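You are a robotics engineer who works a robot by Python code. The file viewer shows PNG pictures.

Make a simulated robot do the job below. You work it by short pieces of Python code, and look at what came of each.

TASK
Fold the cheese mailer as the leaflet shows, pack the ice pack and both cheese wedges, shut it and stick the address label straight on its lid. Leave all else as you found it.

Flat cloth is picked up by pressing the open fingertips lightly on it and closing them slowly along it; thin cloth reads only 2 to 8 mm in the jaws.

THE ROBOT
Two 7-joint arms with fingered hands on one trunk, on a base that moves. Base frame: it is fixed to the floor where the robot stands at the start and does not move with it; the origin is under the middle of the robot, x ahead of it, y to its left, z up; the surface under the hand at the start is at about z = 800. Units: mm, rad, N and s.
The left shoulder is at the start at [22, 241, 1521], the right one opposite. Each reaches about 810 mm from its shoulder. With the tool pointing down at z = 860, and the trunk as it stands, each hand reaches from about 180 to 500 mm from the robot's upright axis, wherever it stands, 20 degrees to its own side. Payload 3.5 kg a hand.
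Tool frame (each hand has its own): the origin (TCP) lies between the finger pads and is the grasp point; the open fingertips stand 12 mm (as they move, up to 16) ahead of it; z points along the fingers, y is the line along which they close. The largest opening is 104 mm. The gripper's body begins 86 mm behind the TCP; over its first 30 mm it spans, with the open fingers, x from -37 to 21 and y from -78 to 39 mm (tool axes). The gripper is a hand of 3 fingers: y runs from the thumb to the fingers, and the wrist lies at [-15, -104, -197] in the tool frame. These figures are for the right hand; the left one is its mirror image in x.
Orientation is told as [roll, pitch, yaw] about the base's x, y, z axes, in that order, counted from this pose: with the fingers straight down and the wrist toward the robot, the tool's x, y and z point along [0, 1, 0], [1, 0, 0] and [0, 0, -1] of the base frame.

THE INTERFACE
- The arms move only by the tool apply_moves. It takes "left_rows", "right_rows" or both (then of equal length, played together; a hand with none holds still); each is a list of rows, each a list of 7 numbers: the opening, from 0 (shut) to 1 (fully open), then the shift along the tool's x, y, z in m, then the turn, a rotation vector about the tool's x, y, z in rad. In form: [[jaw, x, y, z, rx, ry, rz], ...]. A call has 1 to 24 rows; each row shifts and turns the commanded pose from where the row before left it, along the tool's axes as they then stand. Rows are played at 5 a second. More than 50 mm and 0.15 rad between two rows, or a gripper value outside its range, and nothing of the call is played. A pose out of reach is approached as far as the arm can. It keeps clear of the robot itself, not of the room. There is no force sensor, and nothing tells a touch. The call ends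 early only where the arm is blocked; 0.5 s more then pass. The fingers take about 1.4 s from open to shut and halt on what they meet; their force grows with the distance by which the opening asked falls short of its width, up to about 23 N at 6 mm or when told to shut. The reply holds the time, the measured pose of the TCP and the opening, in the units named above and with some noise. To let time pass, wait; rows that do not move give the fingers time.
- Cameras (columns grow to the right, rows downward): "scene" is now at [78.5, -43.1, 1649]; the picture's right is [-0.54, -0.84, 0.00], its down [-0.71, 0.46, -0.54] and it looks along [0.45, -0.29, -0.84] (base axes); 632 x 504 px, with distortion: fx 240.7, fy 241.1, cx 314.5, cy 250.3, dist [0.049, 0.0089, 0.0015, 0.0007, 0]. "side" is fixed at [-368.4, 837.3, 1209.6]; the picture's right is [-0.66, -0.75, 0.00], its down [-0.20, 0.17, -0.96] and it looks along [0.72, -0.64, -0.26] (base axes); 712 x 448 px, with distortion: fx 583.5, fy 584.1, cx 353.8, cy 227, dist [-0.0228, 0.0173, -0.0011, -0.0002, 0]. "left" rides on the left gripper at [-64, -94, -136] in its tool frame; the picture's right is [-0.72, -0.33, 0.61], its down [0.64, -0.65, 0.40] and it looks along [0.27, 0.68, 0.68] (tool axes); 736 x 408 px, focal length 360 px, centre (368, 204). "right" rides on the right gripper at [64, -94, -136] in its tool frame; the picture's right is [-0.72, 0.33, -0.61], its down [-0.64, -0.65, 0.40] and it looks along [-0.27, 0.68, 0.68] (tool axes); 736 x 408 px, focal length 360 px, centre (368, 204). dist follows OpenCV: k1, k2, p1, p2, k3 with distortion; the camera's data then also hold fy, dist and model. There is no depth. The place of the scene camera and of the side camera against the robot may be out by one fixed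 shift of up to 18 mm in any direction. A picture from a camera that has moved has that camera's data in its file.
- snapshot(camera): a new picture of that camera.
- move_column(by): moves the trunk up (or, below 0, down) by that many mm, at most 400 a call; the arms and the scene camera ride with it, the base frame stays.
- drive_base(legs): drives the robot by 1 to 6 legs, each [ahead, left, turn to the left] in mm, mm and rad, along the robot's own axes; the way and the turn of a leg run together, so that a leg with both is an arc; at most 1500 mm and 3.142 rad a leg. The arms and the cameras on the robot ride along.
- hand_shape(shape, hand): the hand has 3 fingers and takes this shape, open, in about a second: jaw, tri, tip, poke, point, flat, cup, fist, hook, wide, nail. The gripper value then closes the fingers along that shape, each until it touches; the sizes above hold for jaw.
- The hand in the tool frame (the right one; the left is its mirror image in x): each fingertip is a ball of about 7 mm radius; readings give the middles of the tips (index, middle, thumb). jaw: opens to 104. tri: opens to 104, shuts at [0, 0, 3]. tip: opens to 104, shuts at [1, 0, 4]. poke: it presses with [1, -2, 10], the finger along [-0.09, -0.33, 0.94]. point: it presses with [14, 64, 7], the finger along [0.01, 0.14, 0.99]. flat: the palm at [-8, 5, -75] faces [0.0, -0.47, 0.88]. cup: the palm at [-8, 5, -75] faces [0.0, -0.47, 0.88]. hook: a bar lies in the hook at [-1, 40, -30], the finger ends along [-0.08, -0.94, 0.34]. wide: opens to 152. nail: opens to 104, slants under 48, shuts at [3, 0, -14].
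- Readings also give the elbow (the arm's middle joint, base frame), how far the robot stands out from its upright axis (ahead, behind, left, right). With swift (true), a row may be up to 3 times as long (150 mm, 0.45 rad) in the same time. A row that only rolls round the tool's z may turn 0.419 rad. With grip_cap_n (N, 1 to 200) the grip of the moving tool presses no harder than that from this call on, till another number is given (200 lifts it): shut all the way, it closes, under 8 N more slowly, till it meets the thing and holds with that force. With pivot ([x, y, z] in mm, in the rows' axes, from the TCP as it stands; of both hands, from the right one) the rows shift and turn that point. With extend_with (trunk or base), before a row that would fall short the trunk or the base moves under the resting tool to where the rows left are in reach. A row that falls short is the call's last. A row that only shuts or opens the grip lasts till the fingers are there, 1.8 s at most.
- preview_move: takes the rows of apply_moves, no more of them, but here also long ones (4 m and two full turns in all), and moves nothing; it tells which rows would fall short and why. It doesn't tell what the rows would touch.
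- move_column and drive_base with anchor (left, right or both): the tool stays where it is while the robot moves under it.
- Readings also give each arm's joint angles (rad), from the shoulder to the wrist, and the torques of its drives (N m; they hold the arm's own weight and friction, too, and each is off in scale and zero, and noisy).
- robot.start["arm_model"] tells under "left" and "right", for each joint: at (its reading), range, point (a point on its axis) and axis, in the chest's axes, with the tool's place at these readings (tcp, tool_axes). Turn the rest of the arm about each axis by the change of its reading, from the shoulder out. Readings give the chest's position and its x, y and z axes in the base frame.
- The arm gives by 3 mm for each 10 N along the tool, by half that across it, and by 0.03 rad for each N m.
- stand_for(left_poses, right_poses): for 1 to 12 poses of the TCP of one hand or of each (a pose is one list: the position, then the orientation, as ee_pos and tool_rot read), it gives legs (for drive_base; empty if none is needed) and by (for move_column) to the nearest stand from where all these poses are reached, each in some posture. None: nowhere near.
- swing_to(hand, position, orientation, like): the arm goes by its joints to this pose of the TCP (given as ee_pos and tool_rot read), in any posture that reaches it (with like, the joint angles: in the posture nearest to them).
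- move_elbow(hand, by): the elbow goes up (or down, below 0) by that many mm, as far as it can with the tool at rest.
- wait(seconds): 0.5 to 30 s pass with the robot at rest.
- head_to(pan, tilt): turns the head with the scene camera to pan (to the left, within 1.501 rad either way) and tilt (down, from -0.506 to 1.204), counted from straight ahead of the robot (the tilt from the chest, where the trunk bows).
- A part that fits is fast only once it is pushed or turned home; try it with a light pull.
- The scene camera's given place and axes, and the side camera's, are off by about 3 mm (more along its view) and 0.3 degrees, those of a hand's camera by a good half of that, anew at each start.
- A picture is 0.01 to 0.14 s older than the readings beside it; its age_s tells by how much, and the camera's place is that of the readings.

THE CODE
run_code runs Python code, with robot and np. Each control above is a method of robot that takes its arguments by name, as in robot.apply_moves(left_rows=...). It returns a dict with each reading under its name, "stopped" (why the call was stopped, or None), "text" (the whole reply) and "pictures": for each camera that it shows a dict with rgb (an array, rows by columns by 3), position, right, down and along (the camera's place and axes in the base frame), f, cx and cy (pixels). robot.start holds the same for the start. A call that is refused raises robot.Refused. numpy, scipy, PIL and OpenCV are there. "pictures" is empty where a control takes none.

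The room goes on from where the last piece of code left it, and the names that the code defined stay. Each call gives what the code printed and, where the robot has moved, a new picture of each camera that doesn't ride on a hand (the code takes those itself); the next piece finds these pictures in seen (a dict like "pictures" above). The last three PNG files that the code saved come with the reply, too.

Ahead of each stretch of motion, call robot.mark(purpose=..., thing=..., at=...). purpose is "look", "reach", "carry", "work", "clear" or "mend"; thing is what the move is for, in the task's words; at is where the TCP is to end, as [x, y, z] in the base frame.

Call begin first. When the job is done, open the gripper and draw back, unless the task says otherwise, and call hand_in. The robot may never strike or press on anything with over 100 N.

Request:
begin()

```text
The code runs in /workdir/runs/start0.
time: 0.0
left_ee_pos: [282.4, -24.9, 1038.6]
left_tool_rot: [0.0, 0.0, -0.001]
left_finger_gap: 103.6
left_shape: jaw
left_fingertips: [[-6.0, 57.6, 2.9], [11.5, 58.2, 4.2], [-0.1, -59.1, 1.8]]
left_joint angles: [-0.007, 0.04, -1.023, 1.772, -0.539, -1.389, 1.031]
left_joint torques: [3.83, -4.08, 0.22, 3.72, -0.58, 0.47, 0.12]
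left_elbow: [35.9, 229.2, 1221.8]
right_ee_pos: [376.5, -343.5, 1077.4]
right_tool_rot: [-0.001, 0.0, 0.0]
right_finger_gap: 103.4
right_shape: jaw
right_fingertips: [[5.5, 56.9, 3.5], [-10.8, 59.2, 3.6], [-0.1, -58.8, 1.4]]
right_joint angles: [-0.206, 0.691, -0.101, 1.965, 0.415, -1.002, 0.384]
right_joint torques: [4.26, 5.65, 4.22, 4.64, 0.03, 0.45, 0.0]
right_elbow: [-1.3, -431.5, 1287.2]
trunk travel left (down, up): [-616.0, 139.0]
robot x, y, heading: [2.0, -0.9, 0.001]
stands out: [452.0, 240.0, 306.0, 504.0]
chest position: [1.1, 0.0, 1520.7]
chest axes: [[1.0, 0.0, -0.0042], [0.0, 1.0, 0.0], [0.0042, 0.0, 1.0]]
head pan, tilt: [-0.574, 1.002]
at 0 s; pictures: scene, side
```

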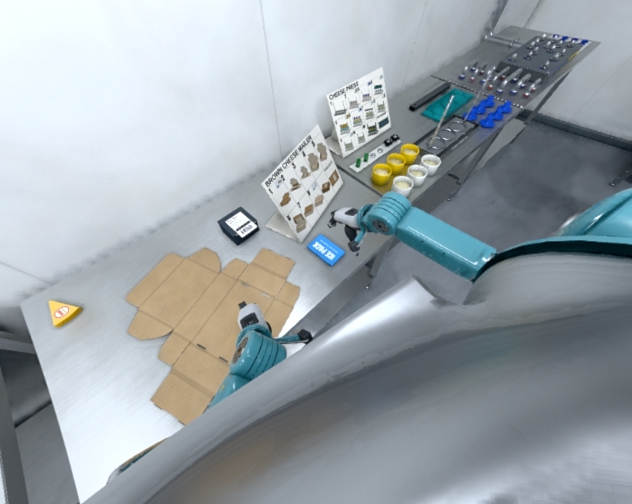

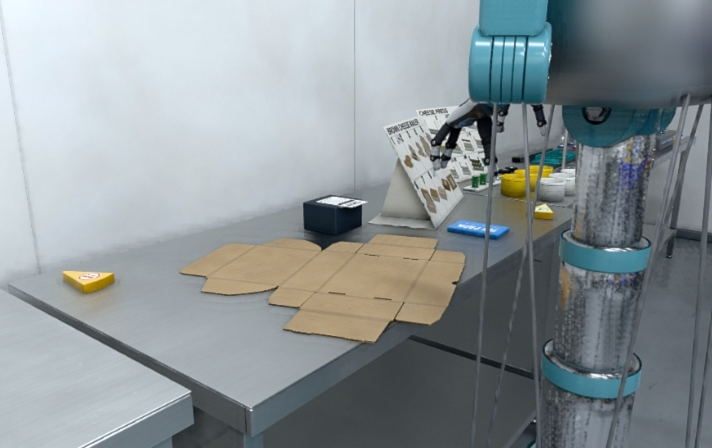

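```python
from PIL import Image
import cv2, json
print(robot.start.keys())
print(robot.start['arm_model'])
for k,v in robot.start['pictures'].items():
    print(k,{a:b for a,b in v.items() if a!='rgb'})
P={}
for c in ['scene','side','left','right']:
    r=robot.snapshot(camera=c)
    P[c]=r['pictures'][c]
    print(c,{a:b for a,b in P[c].items() if a!='rgb'})
Image.fromarray(P['left']['rgb']).save('l.png')
Image.fromarray(P['right']['rgb']).save('r.png')
Image.fromarray(P['scene']['rgb'][100:270,240:400]).resize((960,1020),Image.LANCZOS).save('s.png')
```

```text
dict_keys(['stopped', 'text', 'time', 'left_ee_pos', 'left_tool_rot', 'left_finger_gap', 'left_shape', 'left_fingertips', 'left_joint angles', 'left_joint torques', 'left_elbow', 'right_ee_pos', 'right_tool_rot', 'right_finger_gap', 'right_shape', 'right_fingertips', 'right_joint angles', 'right_joint torques', 'right_elbow', 'trunk travel left (down, up)', 'robot x, y, heading', 'stands out', 'chest position', 'chest axes', 'head pan, tilt', 'pictures', 'arm_model'])
{'left': {'at': [-0.0075, 0.04032, -1.02364, 1.77168, -0.53948, -1.38946, 1.03184], 'range': [[-1.15192, 2.96706], [-0.40143, 2.56563], [-2.56563, 2.56563], [0.03491, 2.51327], [-2.86234, 2.86234], [-2.00713, 2.00713], [-3.00197, 3.00197]], 'point': [[20.0, 173.5, 0.0], [20.0, 240.5, 0.0], [19.3, 244.2, -90.4], [32.7, 228.2, -302.4], [81.0, 149.2, -316.4], [177.7, -10.6, -285.7], [211.0, -10.6, -329.5]], 'axis': [[0.0, -1.0, 0.0], [1.0, 0.0, -0.0075], [0.0075, -0.0403, 0.9992], [-0.8541, -0.5199, -0.0146], [-0.511, 0.8442, -0.1619], [-0.6833, -0.5132, -0.5194], [-0.6052, 0.0, 0.7961]], 'slides': [False, False, False, False, False, False, False], 'tcp': [283.0, -25.7, -482.5], 'tool_axes': [[0.0001, 1.0, 0.0], [1.0, -0.0001, 0.0042], [0.0042, 0.0,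 -1.0]]}, 'right': {'at': [-0.20525, 0.69167, -0.10036, 1.96437, 0.41591, -1.00217, 0.3838], 'range': [[-1.15192, 2.96706], [-0.40143, 2.56563], [-2.56563, 2.56563], [0.03491, 2.51327], [-2.86234, 2.86234], [-2.00713, 2.00713], [-3.00197, 3.00197]], 'point': [[20.0, -173.5, 0.0], [20.0, -240.5, 0.0], [5.8, -298.2, -68.2], [0.3, -430.7, -235.0], [91.1, -418.6, -254.0], [270.5, -358.8, -245.7], [303.8, -358.8, -289.5]], 'axis': [[0.0, -1.0, 0.0], [-0.979, 0.0, 0.2039], [-0.157, -0.6378, -0.754], [0.2275, -0.7663, 0.6009], [0.9478, 0.3159, 0.044], [0.2984, -0.927, 0.2271], [0.6052, -0.0002, -0.7961]], 'slides': [False, False, False, False, False, False, False], 'tcp': [375.8, -343.8, -442.5], 'tool_axes': [[-0.0004, 1.0, -0.0006], [1.0, 0.0004, 0.0043], [0.0043, -0.0006, -1.0]]}}
scene {'position': array([  78.5,  -43.1, 1649. ]), 'right': array([-0.5439, -0.8392,  0.    ]), 'down': array([-0.7071,  0.4582, -0.5386]), 'along': array([ 0.452 , -0.2929, -0.8426]), 'f': 240.7, 'cx': 314.5, 'cy': 250.3, 'fy': 241.1, 'dist': array([0.049 , 0.0089, 0.0015, 0.0007, 0.    ]), 'model': 'radial', 'age_s': 0.027}
right {'position': array([ 280.3, -279.2, 1213.2]), 'right': array([ 0.3267, -0.7177,  0.615 ]), 'down': array([-0.6524, -0.6421, -0.4027]), 'along': array([ 0.6839, -0.2696, -0.678 ]), 'f': 360.4, 'cx': 368.0, 'cy': 204.0, 'age_s': 0.027}
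left {'position': array([ 188.9,  -90.4, 1173.6]), 'right': array([-0.3252, -0.7195, -0.6136]), 'down': array([-0.6527,  0.6403, -0.4049]), 'along': array([ 0.6843,  0.2688, -0.6779]), 'f': 360.4, 'cx': 368.0, 'cy': 204.0, 'age_s': 0.027}
side {'position': array([-368.4,  837.3, 1209.6]), 'right': array([-0.6627, -0.7489,  0.    ]), 'down': array([-0.1975,  0.1747, -0.9646]), 'along': array([ 0.7224, -0.6393, -0.2637]), 'f': 583.5, 'cx': 353.8, 'cy': 227.0, 'fy': 584.1, 'dist': array([-0.0228,  0.0173, -0.0011, -0.0002,  0.    ]), 'model': 'radial', 'age_s': 0.028}
scene {'position': array([  78.5,  -43.1, 1649. ]), 'right': array([-0.5439, -0.8392,  0.    ]), 'down': array([-0.7071,  0.4582, -0.5386]), 'along': array([ 0.452 , -0.2929, -0.8426]), 'f': 240.7, 'cx': 314.5, 'cy': 250.3, 'fy': 241.1, 'dist': array([0.049 , 0.0089, 0.0015, 0.0007, 0.    ]), 'model': 'radial', 'age_s': 0.027}
side {'position': array([-368.4,  837.3, 1209.6]), 'right': array([-0.6627, -0.7489,  0.    ]), 'down': array([-0.1975,  0.1747, -0.9646]), 'along': array([ 0.7224, -0.6393, -0.2637]), 'f': 583.5, 'cx': 353.8, 'cy': 227.0, 'fy': 584.1, 'dist': array([-0.0228,  0.0173, -0.0011, -0.0002,  0.    ]), 'model': 'radial', 'age_s': 0.028}
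left {'position': array([ 188.9,  -90.4, 1173.6]), 'right': array([-0.3252, -0.7195, -0.6136]), 'down': array([-0.6527,  0.6403, -0.4049]), 'along': array([ 0.6843,  0.2688, -0.6779]), 'f': 360.4, 'cx': 368.0, 'cy': 204.0, 'age_s': 0.027}
right {'position': array([ 280.3, -279.2, 1213.2]), 'right': array([ 0.3267, -0.7177,  0.615 ]), 'down': array([-0.6524, -0.6421, -0.4027]), 'along': array([ 0.6839, -0.2696, -0.678 ]), 'f': 360.4, 'cx': 368.0, 'cy': 204.0, 'age_s': 0.027}
at 0 s; pictures: l.png, r.png, s.png
```

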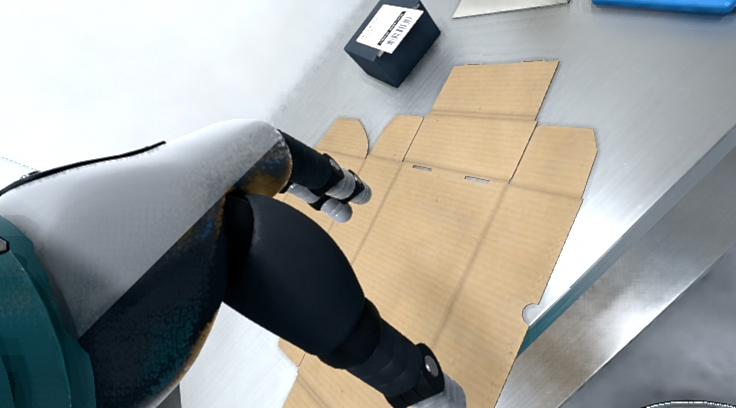

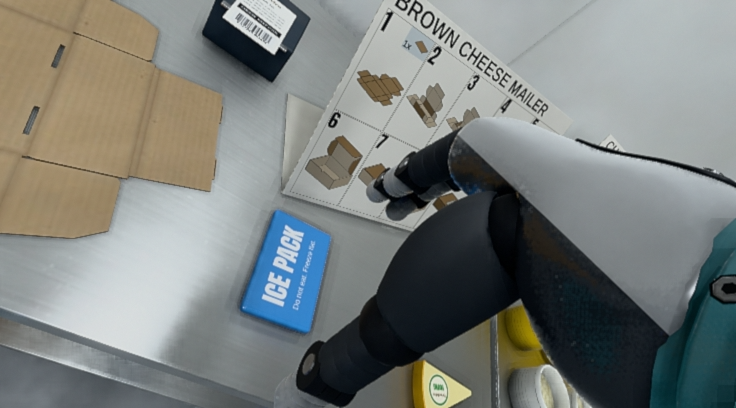

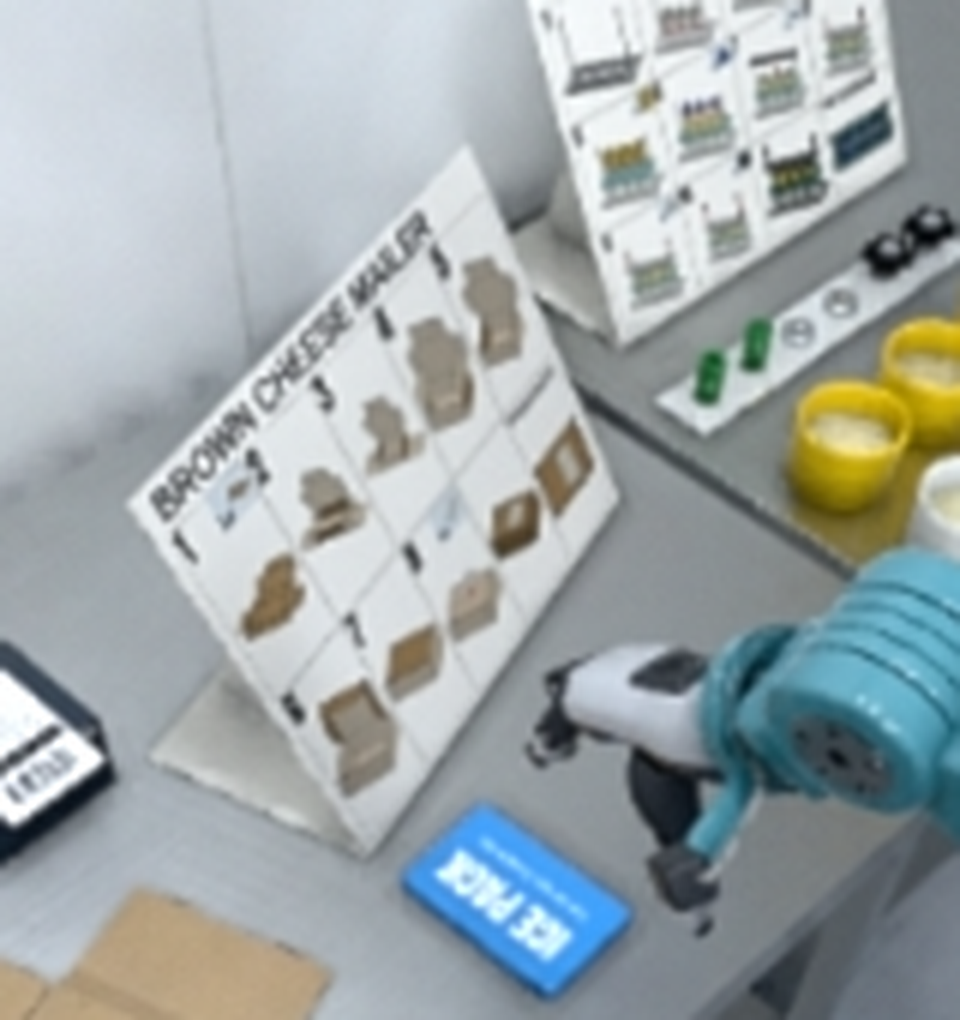

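```python
from scipy.spatial.transform import Rotation as Rot
def ray(p,u,v):
    if 'dist' in p:
        K=np.array([[p['f'],0,p['cx']],[0,p.get('fy',p['f']),p['cy']],[0,0,1]])
        x,y=cv2.undistortPoints(np.array([[[u,v]]],float),K,np.array(p['dist'],float))[0,0]
    else:
        x,y=(u-p['cx'])/p['f'],(v-p['cy'])/p['f']
    d=x*np.array(p['right'])+y*np.array(p['down'])+np.array(p['along'])
    return d/np.linalg.norm(d)
def onz(p,u,v,z=800):
    d=ray(p,u,v);o=np.array(p['position'])
    return o+d*(z-o[2])/d[2]
def proj(p,X):
    X=np.atleast_2d(np.array(X,float))-np.array(p['position'])
    c=np.stack([X@p['right'],X@p['down'],X@p['along']],1)
    x,y=c[:,0]/c[:,2],c[:,1]/c[:,2]
    if 'dist' in p:
        k1,k2,p1,p2,k3=p['dist'];r2=x*x+y*y
        g=1+k1*r2+k2*r2**2+k3*r2**3
        x,y=x*g+2*p1*x*y+p2*(r2+2*x*x),y*g+p1*(r2+2*y*y)+2*p2*x*y
    return np.stack([p['f']*x+p['cx'],p.get('fy',p['f'])*y+p['cy']],1)
def tri(obs):
    A=np.zeros((3,3));b=np.zeros(3)
    for p,u,v in obs:
        d=ray(p,u,v);M=np.eye(3)-np.outer(d,d);A+=M;b+=M@np.array(p['position'])
    X=np.linalg.solve(A,b)
    return X,[np.round(proj(p,X)[0]-[u,v],1) for p,u,v in obs]
def ortho(p,x0,x1,y0,y1,z=800,s=2,grid=50):
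    # picture: up = +x, left = +y
    xs=np.arange(x1,x0,-1/s);ys=np.arange(y1,y0,-1/s)
    Y,X=np.meshgrid(ys,xs)
    Pt=np.stack([X.ravel(),Y.ravel(),np.full(X.size,z)],1)
    uv=proj(p,Pt).astype(np.float32)
    uv[((Pt-p['position'])@p['along'])<1]=-10
    im=cv2.remap(np.ascontiguousarray(p['rgb']),uv[:,0].reshape(X.shape),uv[:,1].reshape(X.shape),cv2.INTER_CUBIC)
    if grid:
        for gx in range(int(np.ceil(x0/grid))*grid,int(x1),grid):
            r=int((x1-gx)*s);cv2.line(im,(0,r),(12,r),(255,0,0),1);cv2.putText(im,str(gx),(14,r+4),0,0.4,(255,0,0),1)
            for gy in range(int(np.ceil(y0/grid))*grid,int(y1),grid):
                c=int((y1-gy)*s);cv2.drawMarker(im,(c,r),(255,0,0),cv2.MARKER_CROSS,5,1)
        for gy in range(int(np.ceil(y0/grid))*grid,int(y1),grid):
            c=int((y1-gy)*s);cv2.putText(im,str(gy),(c-12,12),0,0.4,(255,0,0),1)
    return im
def save(im,n): Image.fromarray(im).save(n)
def crop(p,u0,v0,u1,v1,s,n):
    im=Image.fromarray(p['rgb'][v0:v1,u0:u1]).resize((int((u1-u0)*s),int((v1-v0)*s)),Image.BICUBIC)
    a=np.array(im)
    st=20 if s>=4 else 50
    for u in range((u0//st+1)*st,u1,st):
        c=int((u-u0+.5)*s);cv2.line(a,(c,0),(c,8),(255,0,0),1);cv2.putText(a,str(u),(c-12,20),0,0.4,(255,0,0),1)
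    for v in range((v0//st+1)*st,v1,st):
        c=int((v-v0+.5)*s);cv2.line(a,(0,c),(8,c),(255,0,0),1);cv2.putText(a,str(v),(10,c+4),0,0.4,(255,0,0),1)
    save(a,n)
P0=dict(P)
save(ortho(P['scene'],150,850,-650,650,s=1.1),'o1.png')
save(ortho(P['side'],150,850,-650,650,s=1.1),'o2.png')
crop(P['right'],270,0,590,240,4,'r.png')
```

```text
at 0 s; pictures: o1.png, o2.png, r.png
```

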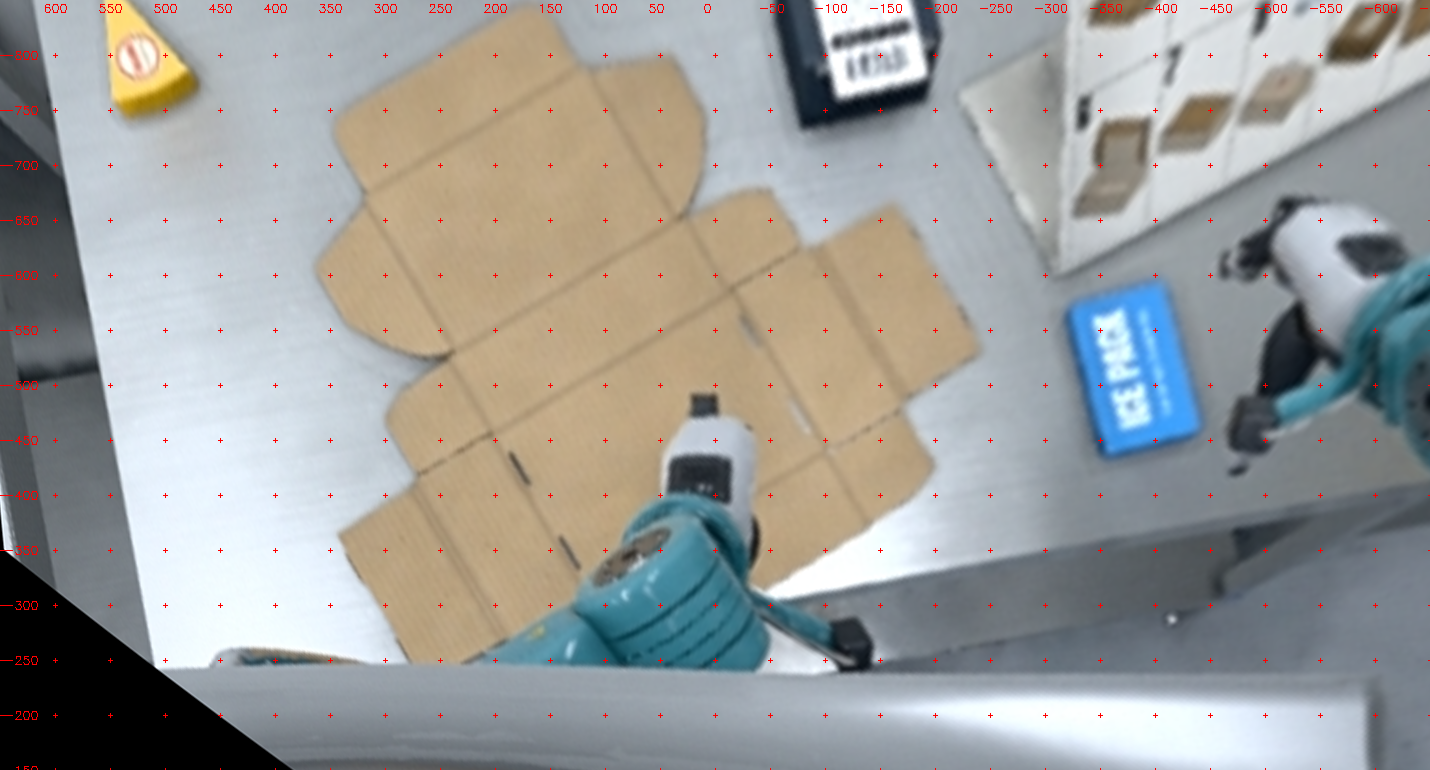

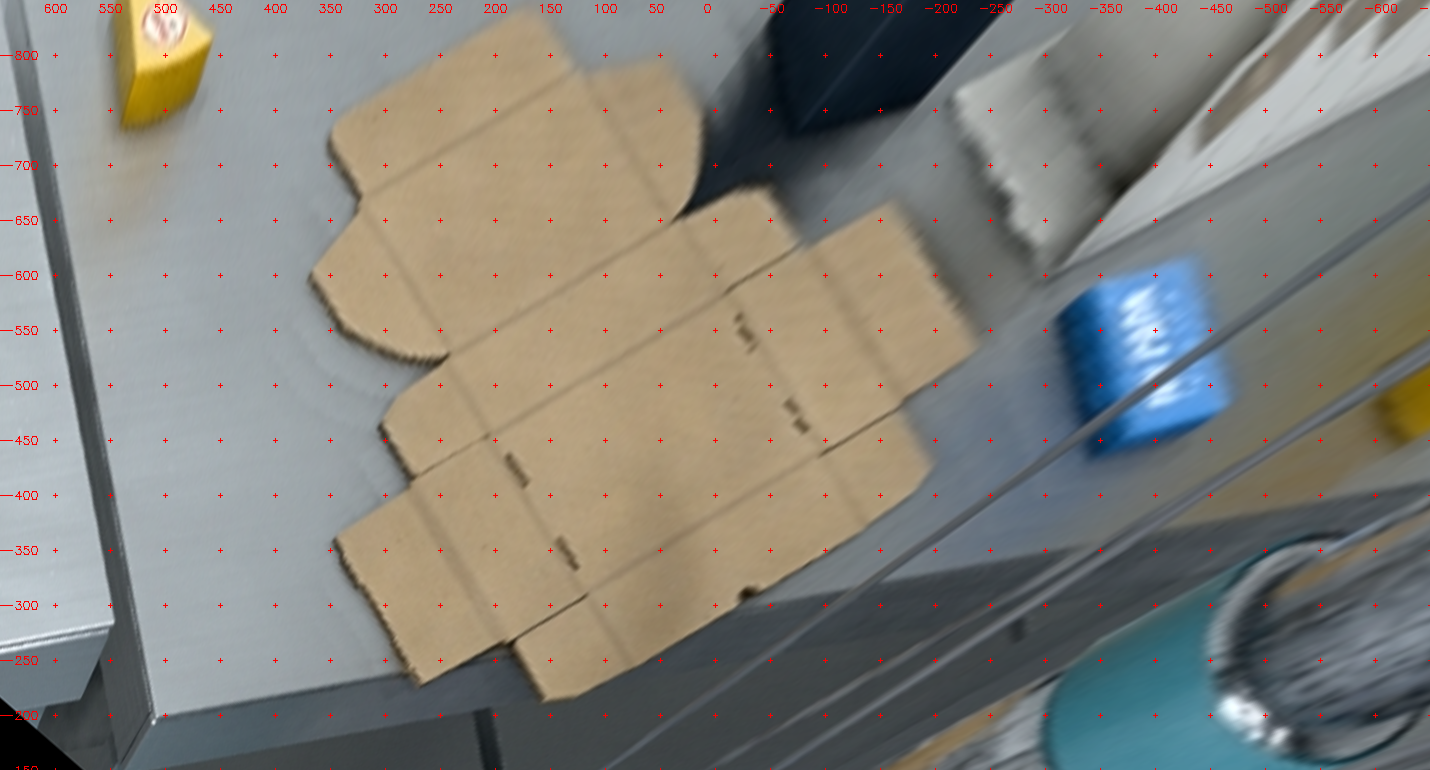

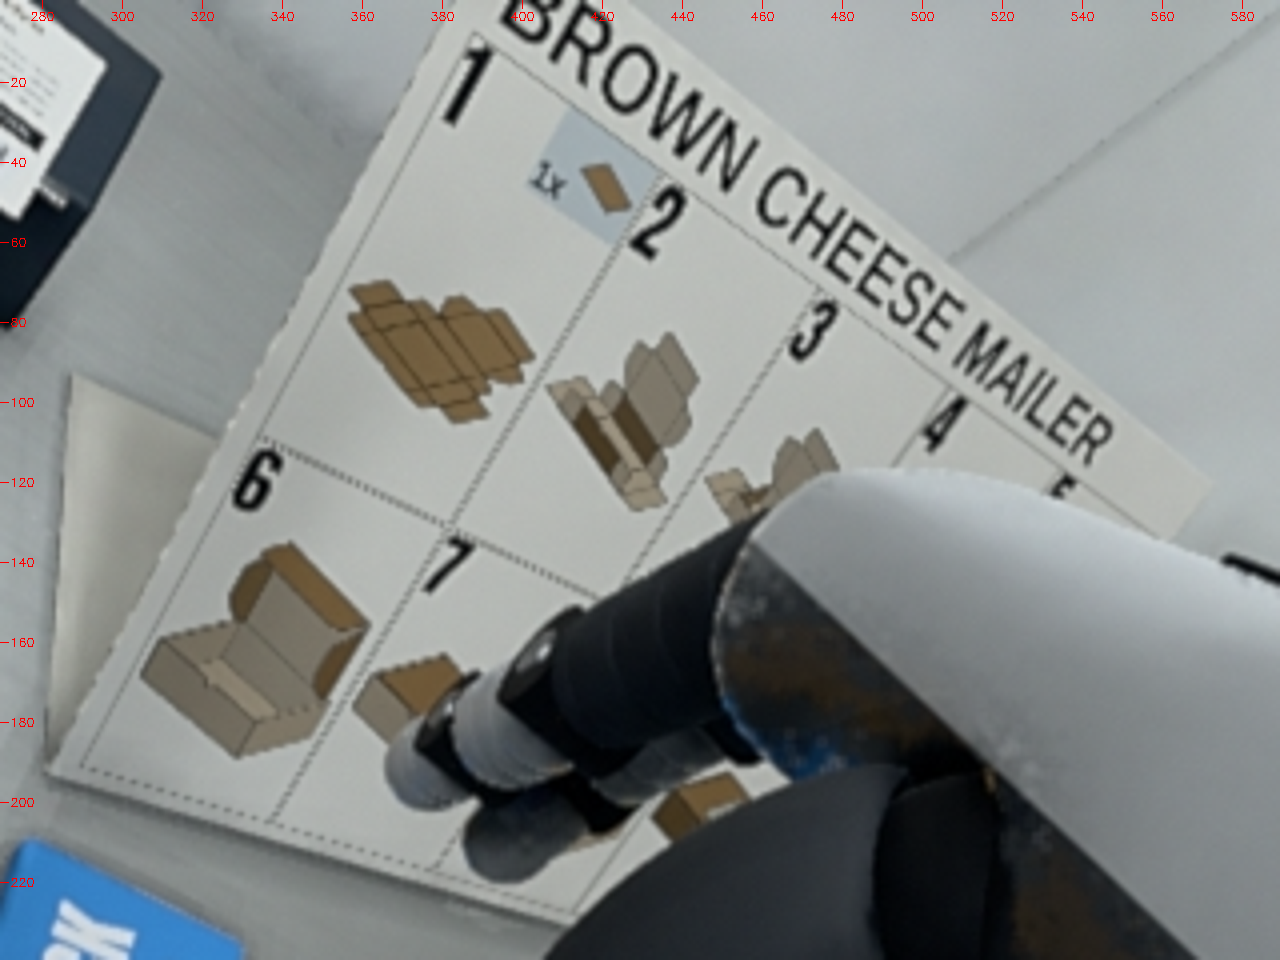

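```python
R0=np.array([[0,1,0],[1,0,0],[0,0,-1.]]).T
def Rof(rpy): return Rot.from_euler('xyz',rpy).as_matrix()@R0
def rpyof(R): return Rot.from_matrix(R@R0.T).as_euler('xyz')
print(tri([(P['scene'],300.5,242),(P['right'],281.5,193)]))
print(tri([(P['scene'],317.2,123.3),(P['right'],572,120)]))
print(onz(P['scene'],342.8,182))
save(ortho(P['left'],200,850,-350,400,s=1.6,z=803),'o1.png')
save(ortho(P['right'],300,950,-750,100,s=1.6,z=803),'o2.png')
crop(P['side'],160,180,500,360,4,'s.png')
```

```text
(array([ 622.67698149, -321.54893269,  767.14870632]), [array([-0. , -0.1]), array([-0.4,  0.1])])
(array([ 927.23697997, -609.7094174 , 1063.09780789]), [array([ 0.6, -0.2]), array([-1.3, -1. ])])
[ 801.36565113 -682.9991252   800.        ]
at 0 s; pictures: o1.png, o2.png, s.png
```

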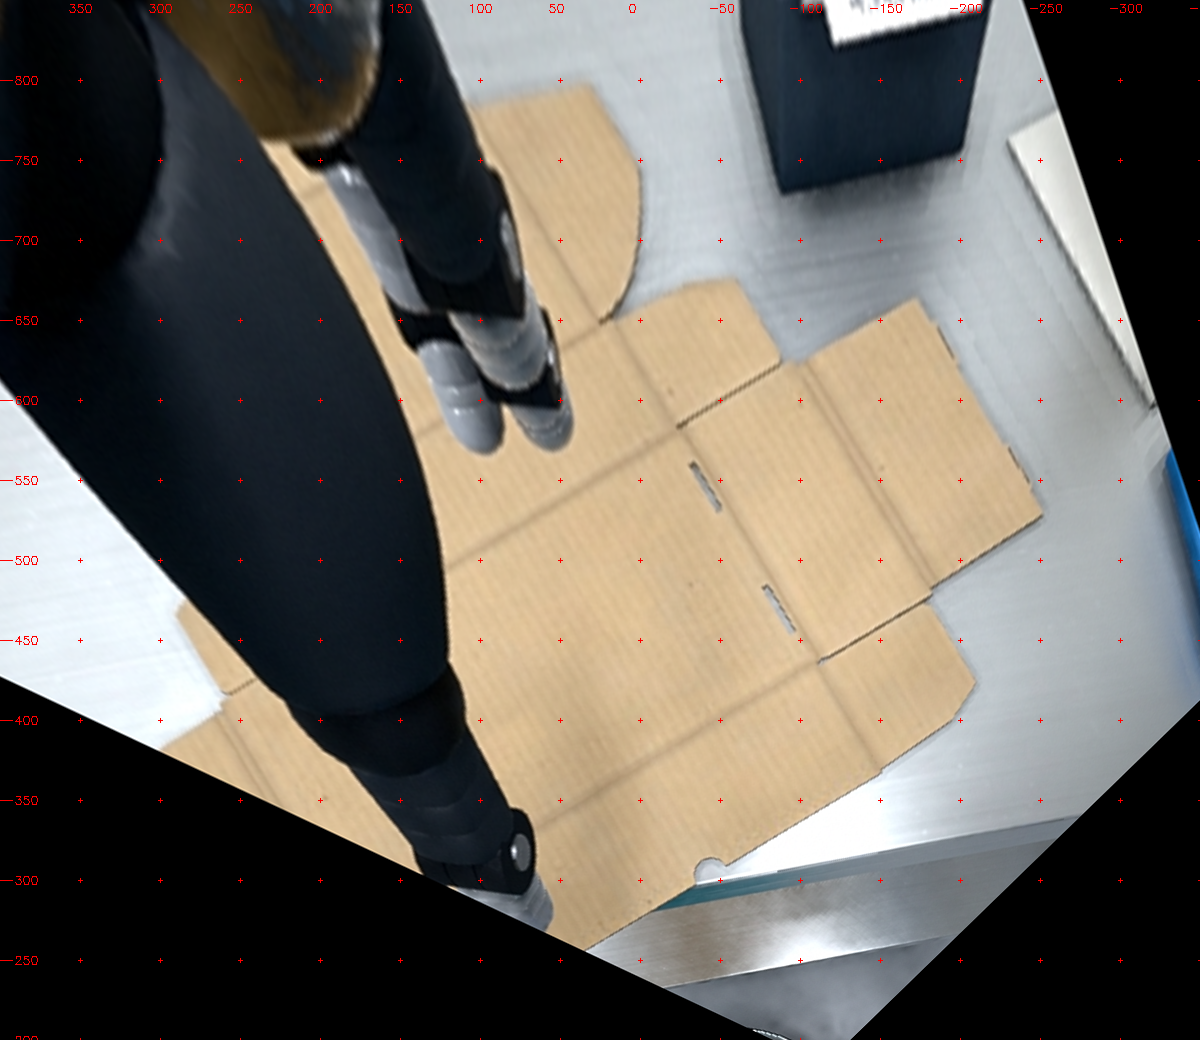

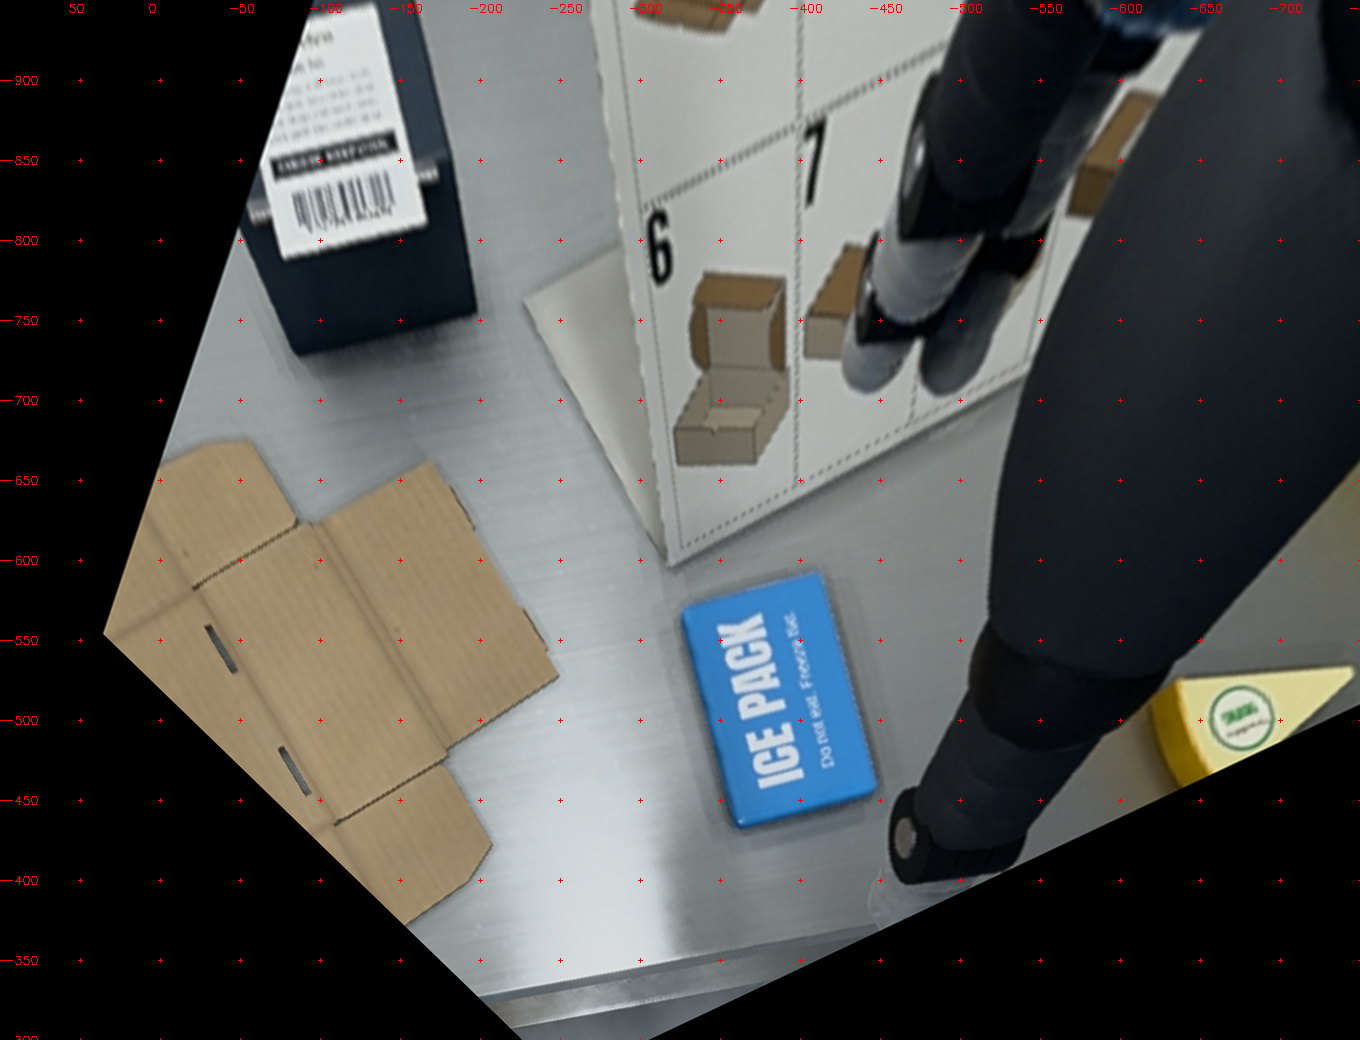

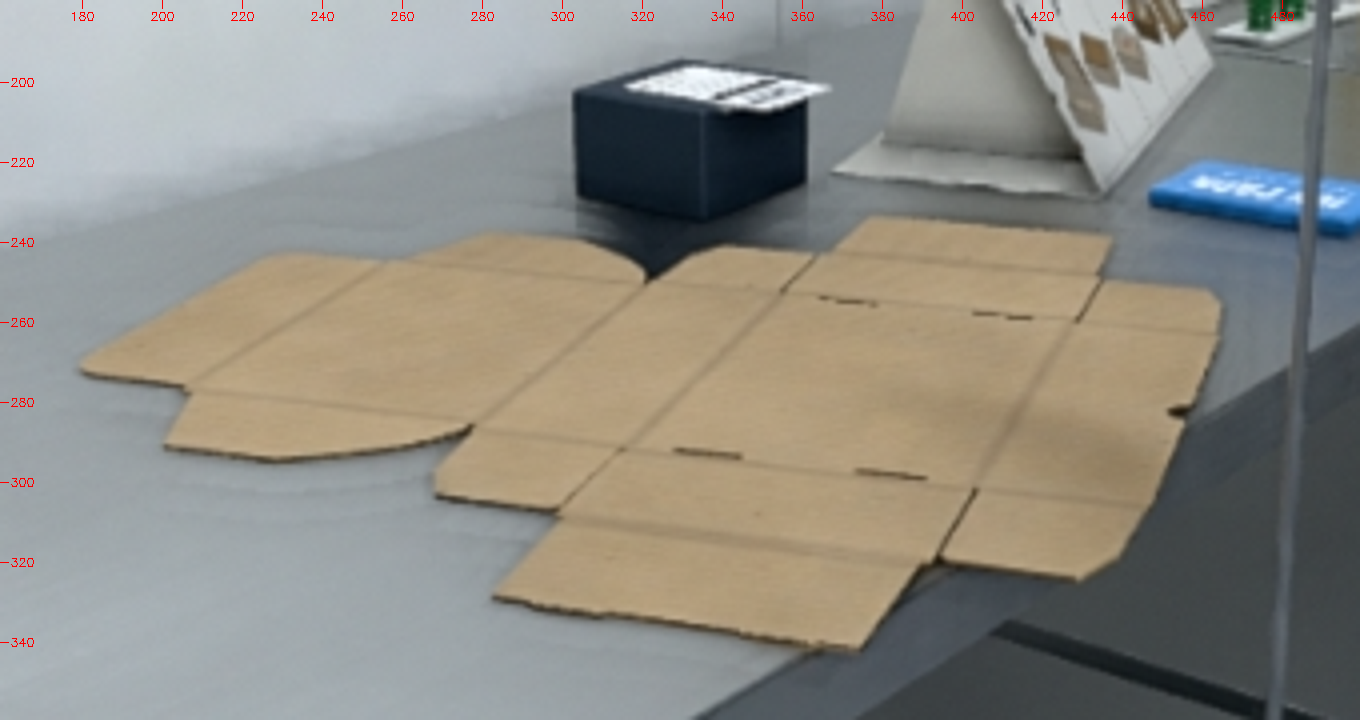

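```python
from scipy.optimize import least_squares, minimize
AM=robot.start['arm_model']
def rv(v): return Rot.from_rotvec(v).as_matrix()
def rodr(a,t):
    K=np.array([[0,-a[2],a[1]],[a[2],0,-a[0]],[-a[1],a[0],0]]);return np.eye(3)+np.sin(t)*K+(1-np.cos(t))*K@K
for h in AM:
    m=AM[h];m['A']=[np.array(a)/np.linalg.norm(a) for a in m['axis']];m['P']=[np.array(p,float) for p in m['point']]
    m['lo']=np.array(m['range'])[:,0];m['hi']=np.array(m['range'])[:,1]
def fk(h,q,ch,full=False):
    m=AM[h];R=ch[1].copy();t=ch[0].copy();pts=[];ax=[]
    for i in range(7):
        pts.append(R@m['P'][i]+t);ax.append(R@m['A'][i])
        Ri=rodr(m['A'][i],q[i]-m['at'][i]);ti=m['P'][i]-Ri@m['P'][i]
        t=R@ti+t;R=R@Ri
    p=R@np.array(m['tcp'])+t;Rt=R@np.array(m['tool_axes']).T
    return (p,Rt,pts,ax) if full else (p,Rt)
def ik(h,p,R,q0,ch,it=60):
    m=AM[h];q=np.array(q0,float)
    for k in range(it):
        pp,Rt,pts,ax=fk(h,q,ch,True)
        e=np.r_[(p-pp)/200,Rot.from_matrix(R@Rt.T).as_rotvec()]
        if np.linalg.norm(e)<1e-3:break
        J=np.array([np.r_[np.cross(ax[i],pp-pts[i])/200,ax[i]] for i in range(7)]).T
        act=np.ones(7)
        for _ in range(2):
            Ja=J*act;dq=Ja.T@np.linalg.solve(Ja@Ja.T+0.003*np.eye(6),e)
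            bad=((q+dq<m['lo']+0.03)&(dq<0))|((q+dq>m['hi']-0.03)&(dq>0))
            if not (bad&(act>0)).any():break
            act[bad]=0
        n=np.abs(dq).max()
        if n>0.3:dq*=0.3/n
        q=np.clip(q+dq,m['lo']+0.03,m['hi']-0.03)
    pp,Rt=fk(h,q,ch)
    return q,np.linalg.norm(p-pp),np.linalg.norm(Rot.from_matrix(R@Rt.T).as_rotvec())
S=dict(robot.start)
def upd(r):
    for k,v in r.items():
        if k not in('pictures',): S[k]=v
    return r
def chest(): return (np.array(S['chest position'],float),np.array(S['chest axes'],float).T)
def pose(h): return np.array(S[h+'_ee_pos'],float),Rof(S[h+'_tool_rot'])
for h in AM: print(fk(h,S[h+'_joint angles'],chest())[0],pose(h)[0])
CAM={}
for h in AM:
    p,R=pose(h);c=P0[h]
    CAM[h]=(R.T@(c['position']-p),R.T@np.array([c['right'],c['down'],c['along']]).T)
print(CAM)
def camat(h,p,R):
    t,C=CAM[h];C=R@C
    return dict(position=p+R@t,right=C[:,0],down=C[:,1],along=C[:,2],f=360.4,cx=368,cy=204)
# leaflet corners
bl=onz(P0['right'],281.5,193,803); b2=onz(P0['right'],412,230,803)
d=(b2-bl)/np.linalg.norm(b2-bl);print(bl,d)
br=onz(P0['scene'],342.8,182,803)+[0,-10,0];print(br)
tr=np.array([915,-600,1068.]);tl=tr+(bl-br);print(tl,proj(P0['scene'],tl),proj(P0['right'],tl))
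LC=np.array([bl,br,tr,tl])
p0,Rr=pose('right')
def cost(x):
    p=x[:3]*100;R=Rof(x[3:]);uv=proj(camat('right',p,R),LC)
    c=(np.maximum(0,5-uv[:,0])**2+np.maximum(0,uv[:,0]-365)**2+np.maximum(0,5-uv[:,1])**2+np.maximum(0,uv[:,1]-400)**2+np.maximum(0,(uv[:,0]+uv[:,1])-660)**2).sum()/100
    area=cv2.contourArea(uv.astype(np.float32))
    return c-area/5000+0.6*np.sum((x[:3]-p0/100)**2)+2*np.sum(x[3:]**2)
o=minimize(cost,np.r_[p0/100,0,0,-0.5],method='Powell');x=o.x;print(x,proj(camat('right',x[:3]*100,Rof(x[3:])),LC),camat('right',x[:3]*100,Rof(x[3:]))['position'])
print(ik('right',x[:3]*100,Rof(x[3:]),S['right_joint angles'],chest()))
```

```text
[ 282.47996778  -25.84736251 1037.32613268] [ 282.4  -24.9 1038.6]
[ 374.72082836 -343.32313358 1076.36344196] [ 376.5 -343.5 1077.4]
{'left': (array([ -65.59346723,  -93.43445326, -135.        ]), array([[-0.71982484,  0.63964698,  0.26948417],
       [-0.32448034, -0.65333997,  0.68403086],
       [ 0.6136    ,  0.4049    ,  0.6779    ]])), 'right': (array([  64.16416787,  -96.2       , -135.86423209]), array([[-0.71831464, -0.64169698, -0.26892187],
       [ 0.3267    , -0.6524    ,  0.6839    ],
       [-0.61428199,  0.4033419 ,  0.67826926]]))}
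[ 595.72406661 -318.41164045  803.        ] [ 0.48591036 -0.87400865  0.        ]
[ 798.81135555 -690.73799755  803.        ]
[ 711.91271107 -227.67364291 1068.        ] [[259.25013006 186.24853301]] [[381.97946357 -39.15297608]]
[ 5.11873942 -4.33956674 11.08874503  0.15020122 -0.41771214 -0.42407106] [[  3.73098168 402.16030004]
 [335.50573365 301.35221876]
 [368.0354157  131.3148584 ]
 [  3.69122226   2.74086487]] [ 396.25474613 -334.45742383 1201.40920292]
(array([ 0.03225278,  0.43701999,  0.08438437,  1.57763486,  0.09959776,
       -0.60410108,  0.53789018]), np.float64(0.15807744361562218), np.float64(0.0004031961136308548))
at 0 s; pictures: none, as the robot has not moved
```

```python
from scipy.spatial.transform import Slerp
CMD={}
def sync(h=None):
    for k in ([h] if h else ['left','right']):
        p,R=pose(k);CMD[k]=[p,R,CMD[k][2] if k in CMD else 1.0]
sync()
def dens(start,wps,v=40,w=0.13):
    # wps: (p,R,jaw[,nrows]) ; returns list of poses, one per row
    out=[];p,R,j=start
    for wp in wps:
        p1=p if wp[0] is None else np.array(wp[0],float);R1=R if wp[1] is None else wp[1];j1=j if wp[2] is None else wp[2]
        dr=Rot.from_matrix(R.T@R1).as_rotvec()
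        n=max(1,int(np.ceil(np.linalg.norm(p1-p)/v-1e-6)),int(np.ceil(np.linalg.norm(dr)/w-1e-6)))
        if len(wp)>3:n=max(n,wp[3])
        for k in range(1,n+1):
            t=k/n;out.append((p+(p1-p)*t,R@rv(dr*t),j+(j1-j)*t))
        p,R,j=p1,R1,j1
    return out
def torows(start,seq):
    rows=[];p,R,j=start
    for p1,R1,j1 in seq:
        rows.append([float(np.clip(j1,0,1))]+list(map(float,R.T@(p1-p)/1000))+list(map(float,Rot.from_matrix(R.T@R1).as_rotvec())))
        p,R=p1,R1
    return rows
def state():
    for h in ['left','right']:
        p,R=pose(h)
        print(h,S[h+'_ee_pos'],S[h+'_tool_rot'],'gap',S[h+'_finger_gap'],'err',np.round(p-CMD[h][0],1),np.round(Rot.from_matrix(R@CMD[h][1].T).as_rotvec(),3),'q',S[h+'_joint angles'])
def play(L=None,Rr=None,quiet=False,**kw):
    seqs={h:list(s) for h,s in (('left',L),('right',Rr)) if s}
    n=max(len(s) for s in seqs.values())
    for s in seqs.values(): s+= [s[-1]]*(n-len(s))
    nch=int(np.ceil(n/24));sz=int(np.ceil(n/nch))
    for i in range(0,n,sz):
        a={h+'_rows':torows(CMD[h],s[i:i+sz]) for h,s in seqs.items()}
        r=upd(robot.apply_moves(**a,**kw))
        for h,s in seqs.items(): CMD[h]=list(s[i:i+sz][-1])
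        if r['stopped']:
            print('STOPPED',r['stopped']);print(r['text'][:600]);state()
            for h in seqs: sync(h)
            return False
    if not quiet: state()
    return True
def go(L=None,Rr=None,v=40,w=0.13,**kw):
    return play(dens(CMD['left'],L,v,w) if L else None,dens(CMD['right'],Rr,v,w) if Rr else None,**kw)
def snap(*cs):
    for c in cs:
        r=robot.snapshot(camera=c);P[c]=r['pictures'][c]
    return [P[c] for c in cs]
tgt=np.array([512,-434,1109.])
robot.mark(purpose='look',thing='leaflet',at=list(tgt))
go(Rr=[(tgt,Rof([0.15,-0.42,-0.42]),1)])
snap('right');LF=P['right']
save(LF['rgb'],'r.png')
crop(LF,0,0,400,408,3,'r2.png')
```

```text
left [282.5, -24.9, 1038.6] [0.0, 0.0, -0.001] gap 103.6 err [0.1 0.  0. ] [0. 0. 0.] q [-0.007, 0.04, -1.025, 1.772, -0.539, -1.389, 1.031]
right [511.3, -433.5, 1108.6] [0.15, -0.418, -0.414] gap 103.6 err [-0.7  0.5 -0.4] [0.001 0.002 0.006] q [0.026, 0.445, 0.084, 1.576, 0.119, -0.593, 0.525]
at 2 s; pictures: scene, side, r.png, r2.png
```

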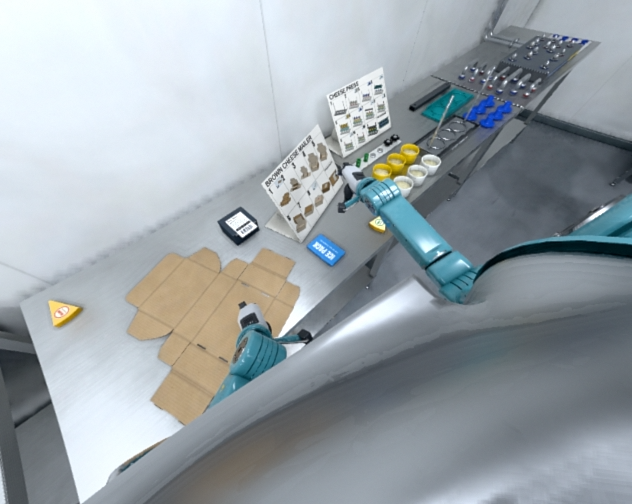

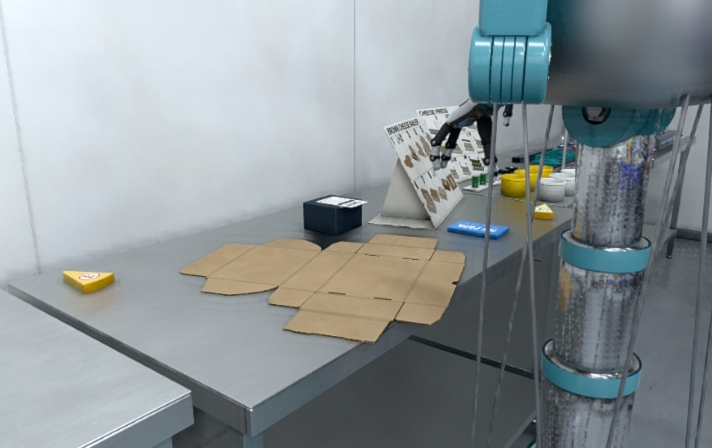

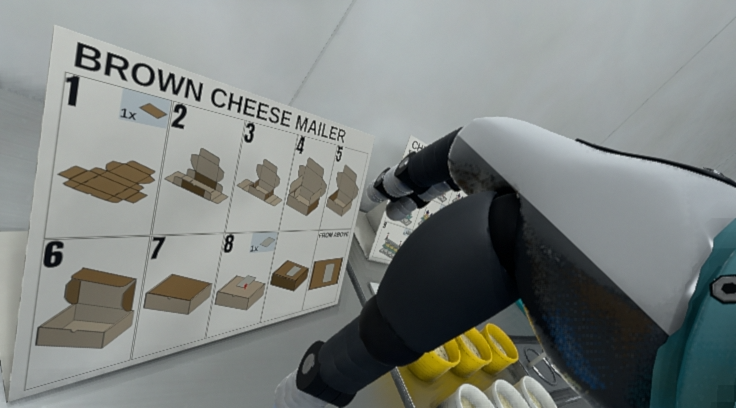

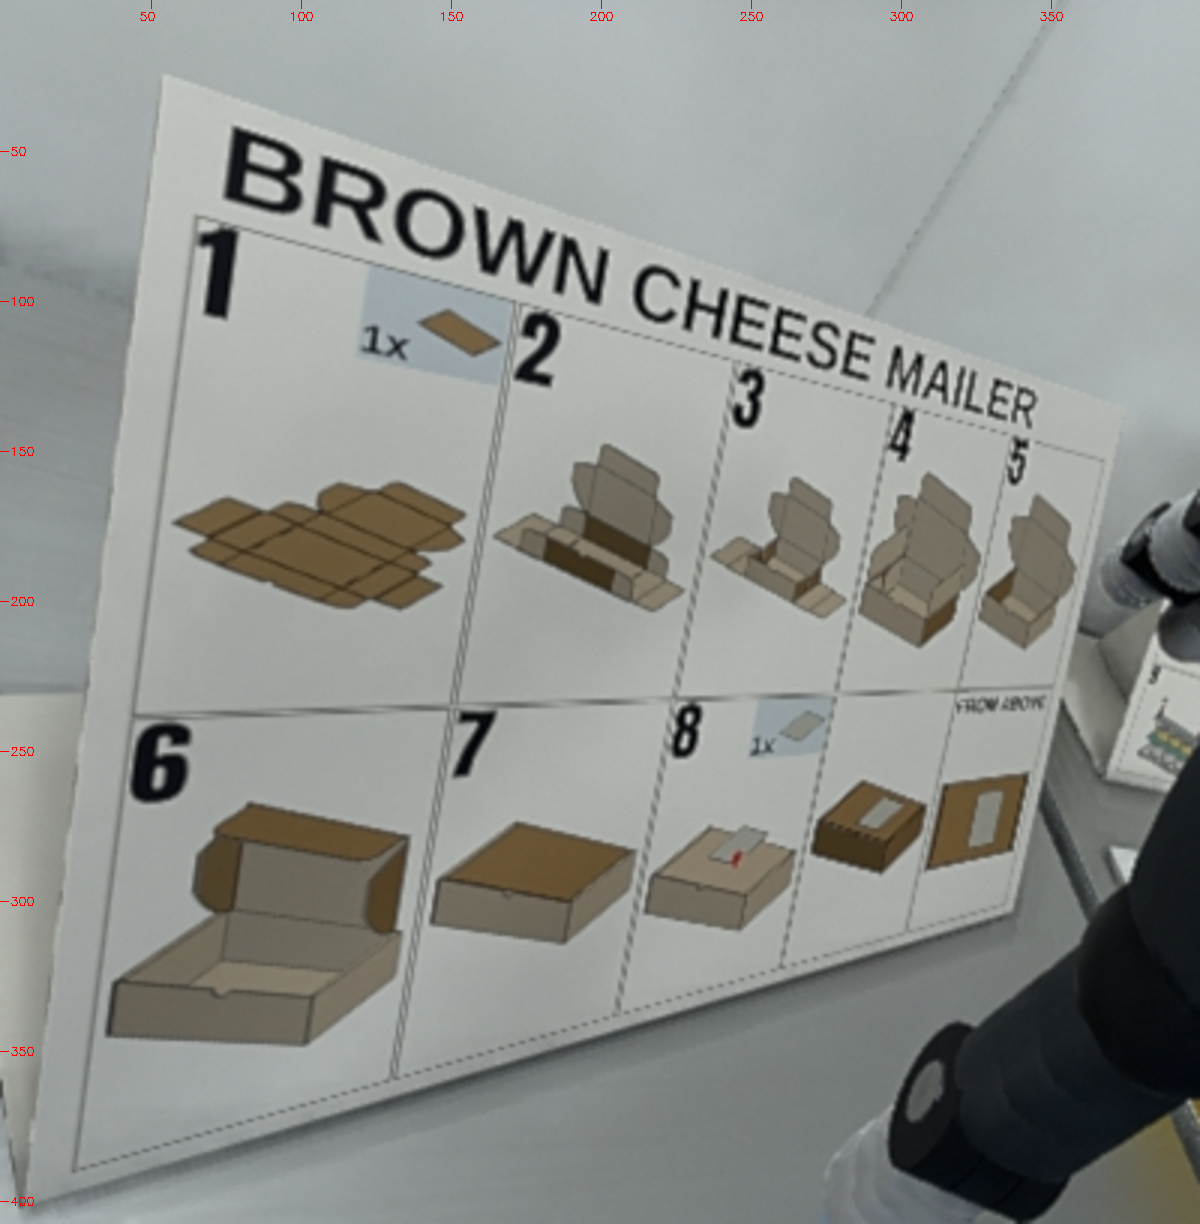

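```python
def avg(c,n=6):
    ims=[]
    for i in range(n):
        p=robot.snapshot(camera=c)['pictures'][c];ims.append(p['rgb'].astype(float))
    p=dict(p);p['rgb']=np.clip(np.mean(ims,0),0,255).astype(np.uint8);P[c]=p;return p
LF=avg('right')
src=np.float32([[54,24.5],[373.5,136],[338,304],[7,402]]);dst=np.float32([[0,0],[1500,0],[1500,1020],[0,1020]])
save(cv2.warpPerspective(LF['rgb'],cv2.getPerspectiveTransform(src,dst),(1500,1020),flags=cv2.INTER_LANCZOS4),'leaf.png')
SC0=avg('scene');SD0=avg('side');L0=avg('left')
```

```text
at 2 s; pictures: leaf.png
```

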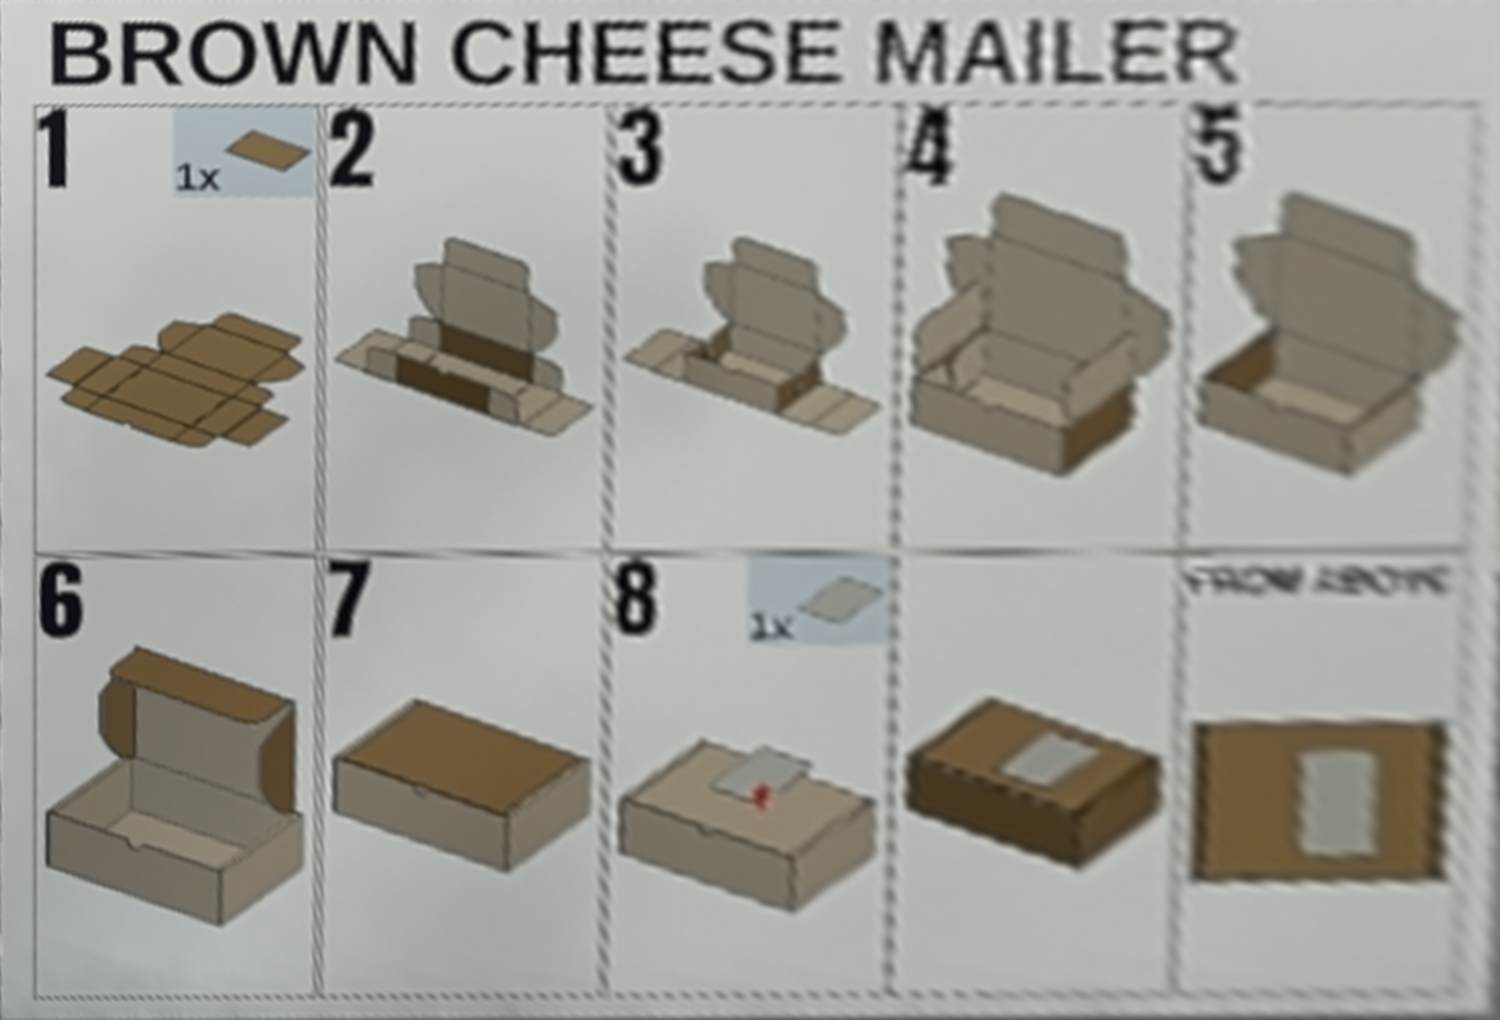

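```python
BX=dict(o=np.array([443.,33.,800.]),a=np.radians(30.5))
def Rz(a): return rv([0,0,a])
def W(u,v=None,w=None):
    x=np.array(u if v is None else [u,v,w],float);return BX['o']+x@Rz(BX['a']).T
def B(X): return (np.array(X,float)-BX['o'])@Rz(BX['a'])
def inbox(p):
    q=dict(p);R=Rz(BX['a']);q['position']=B(p['position'])
    for k in('right','down','along'):q[k]=R.T@np.array(p[k])
    return q
SH={'scene':np.array([0,-10.,0]),'side':np.array([0,-10.,0])}
def fixc(p,c):
    q=dict(p);q['position']=np.array(p['position'])+SH.get(c,0);return q
save(ortho(inbox(L0),-200,300,-330,200,z=3,s=2.5,grid=20),'o1.png')
save(ortho(inbox(fixc(SC0,'scene')),-200,450,-330,330,z=3,s=2,grid=50),'o2.png')
save(ortho(inbox(fixc(SD0,'side')),-200,450,-330,330,z=3,s=2,grid=50),'o3.png')
```

```text
at 2 s; pictures: o1.png, o2.png, o3.png
```

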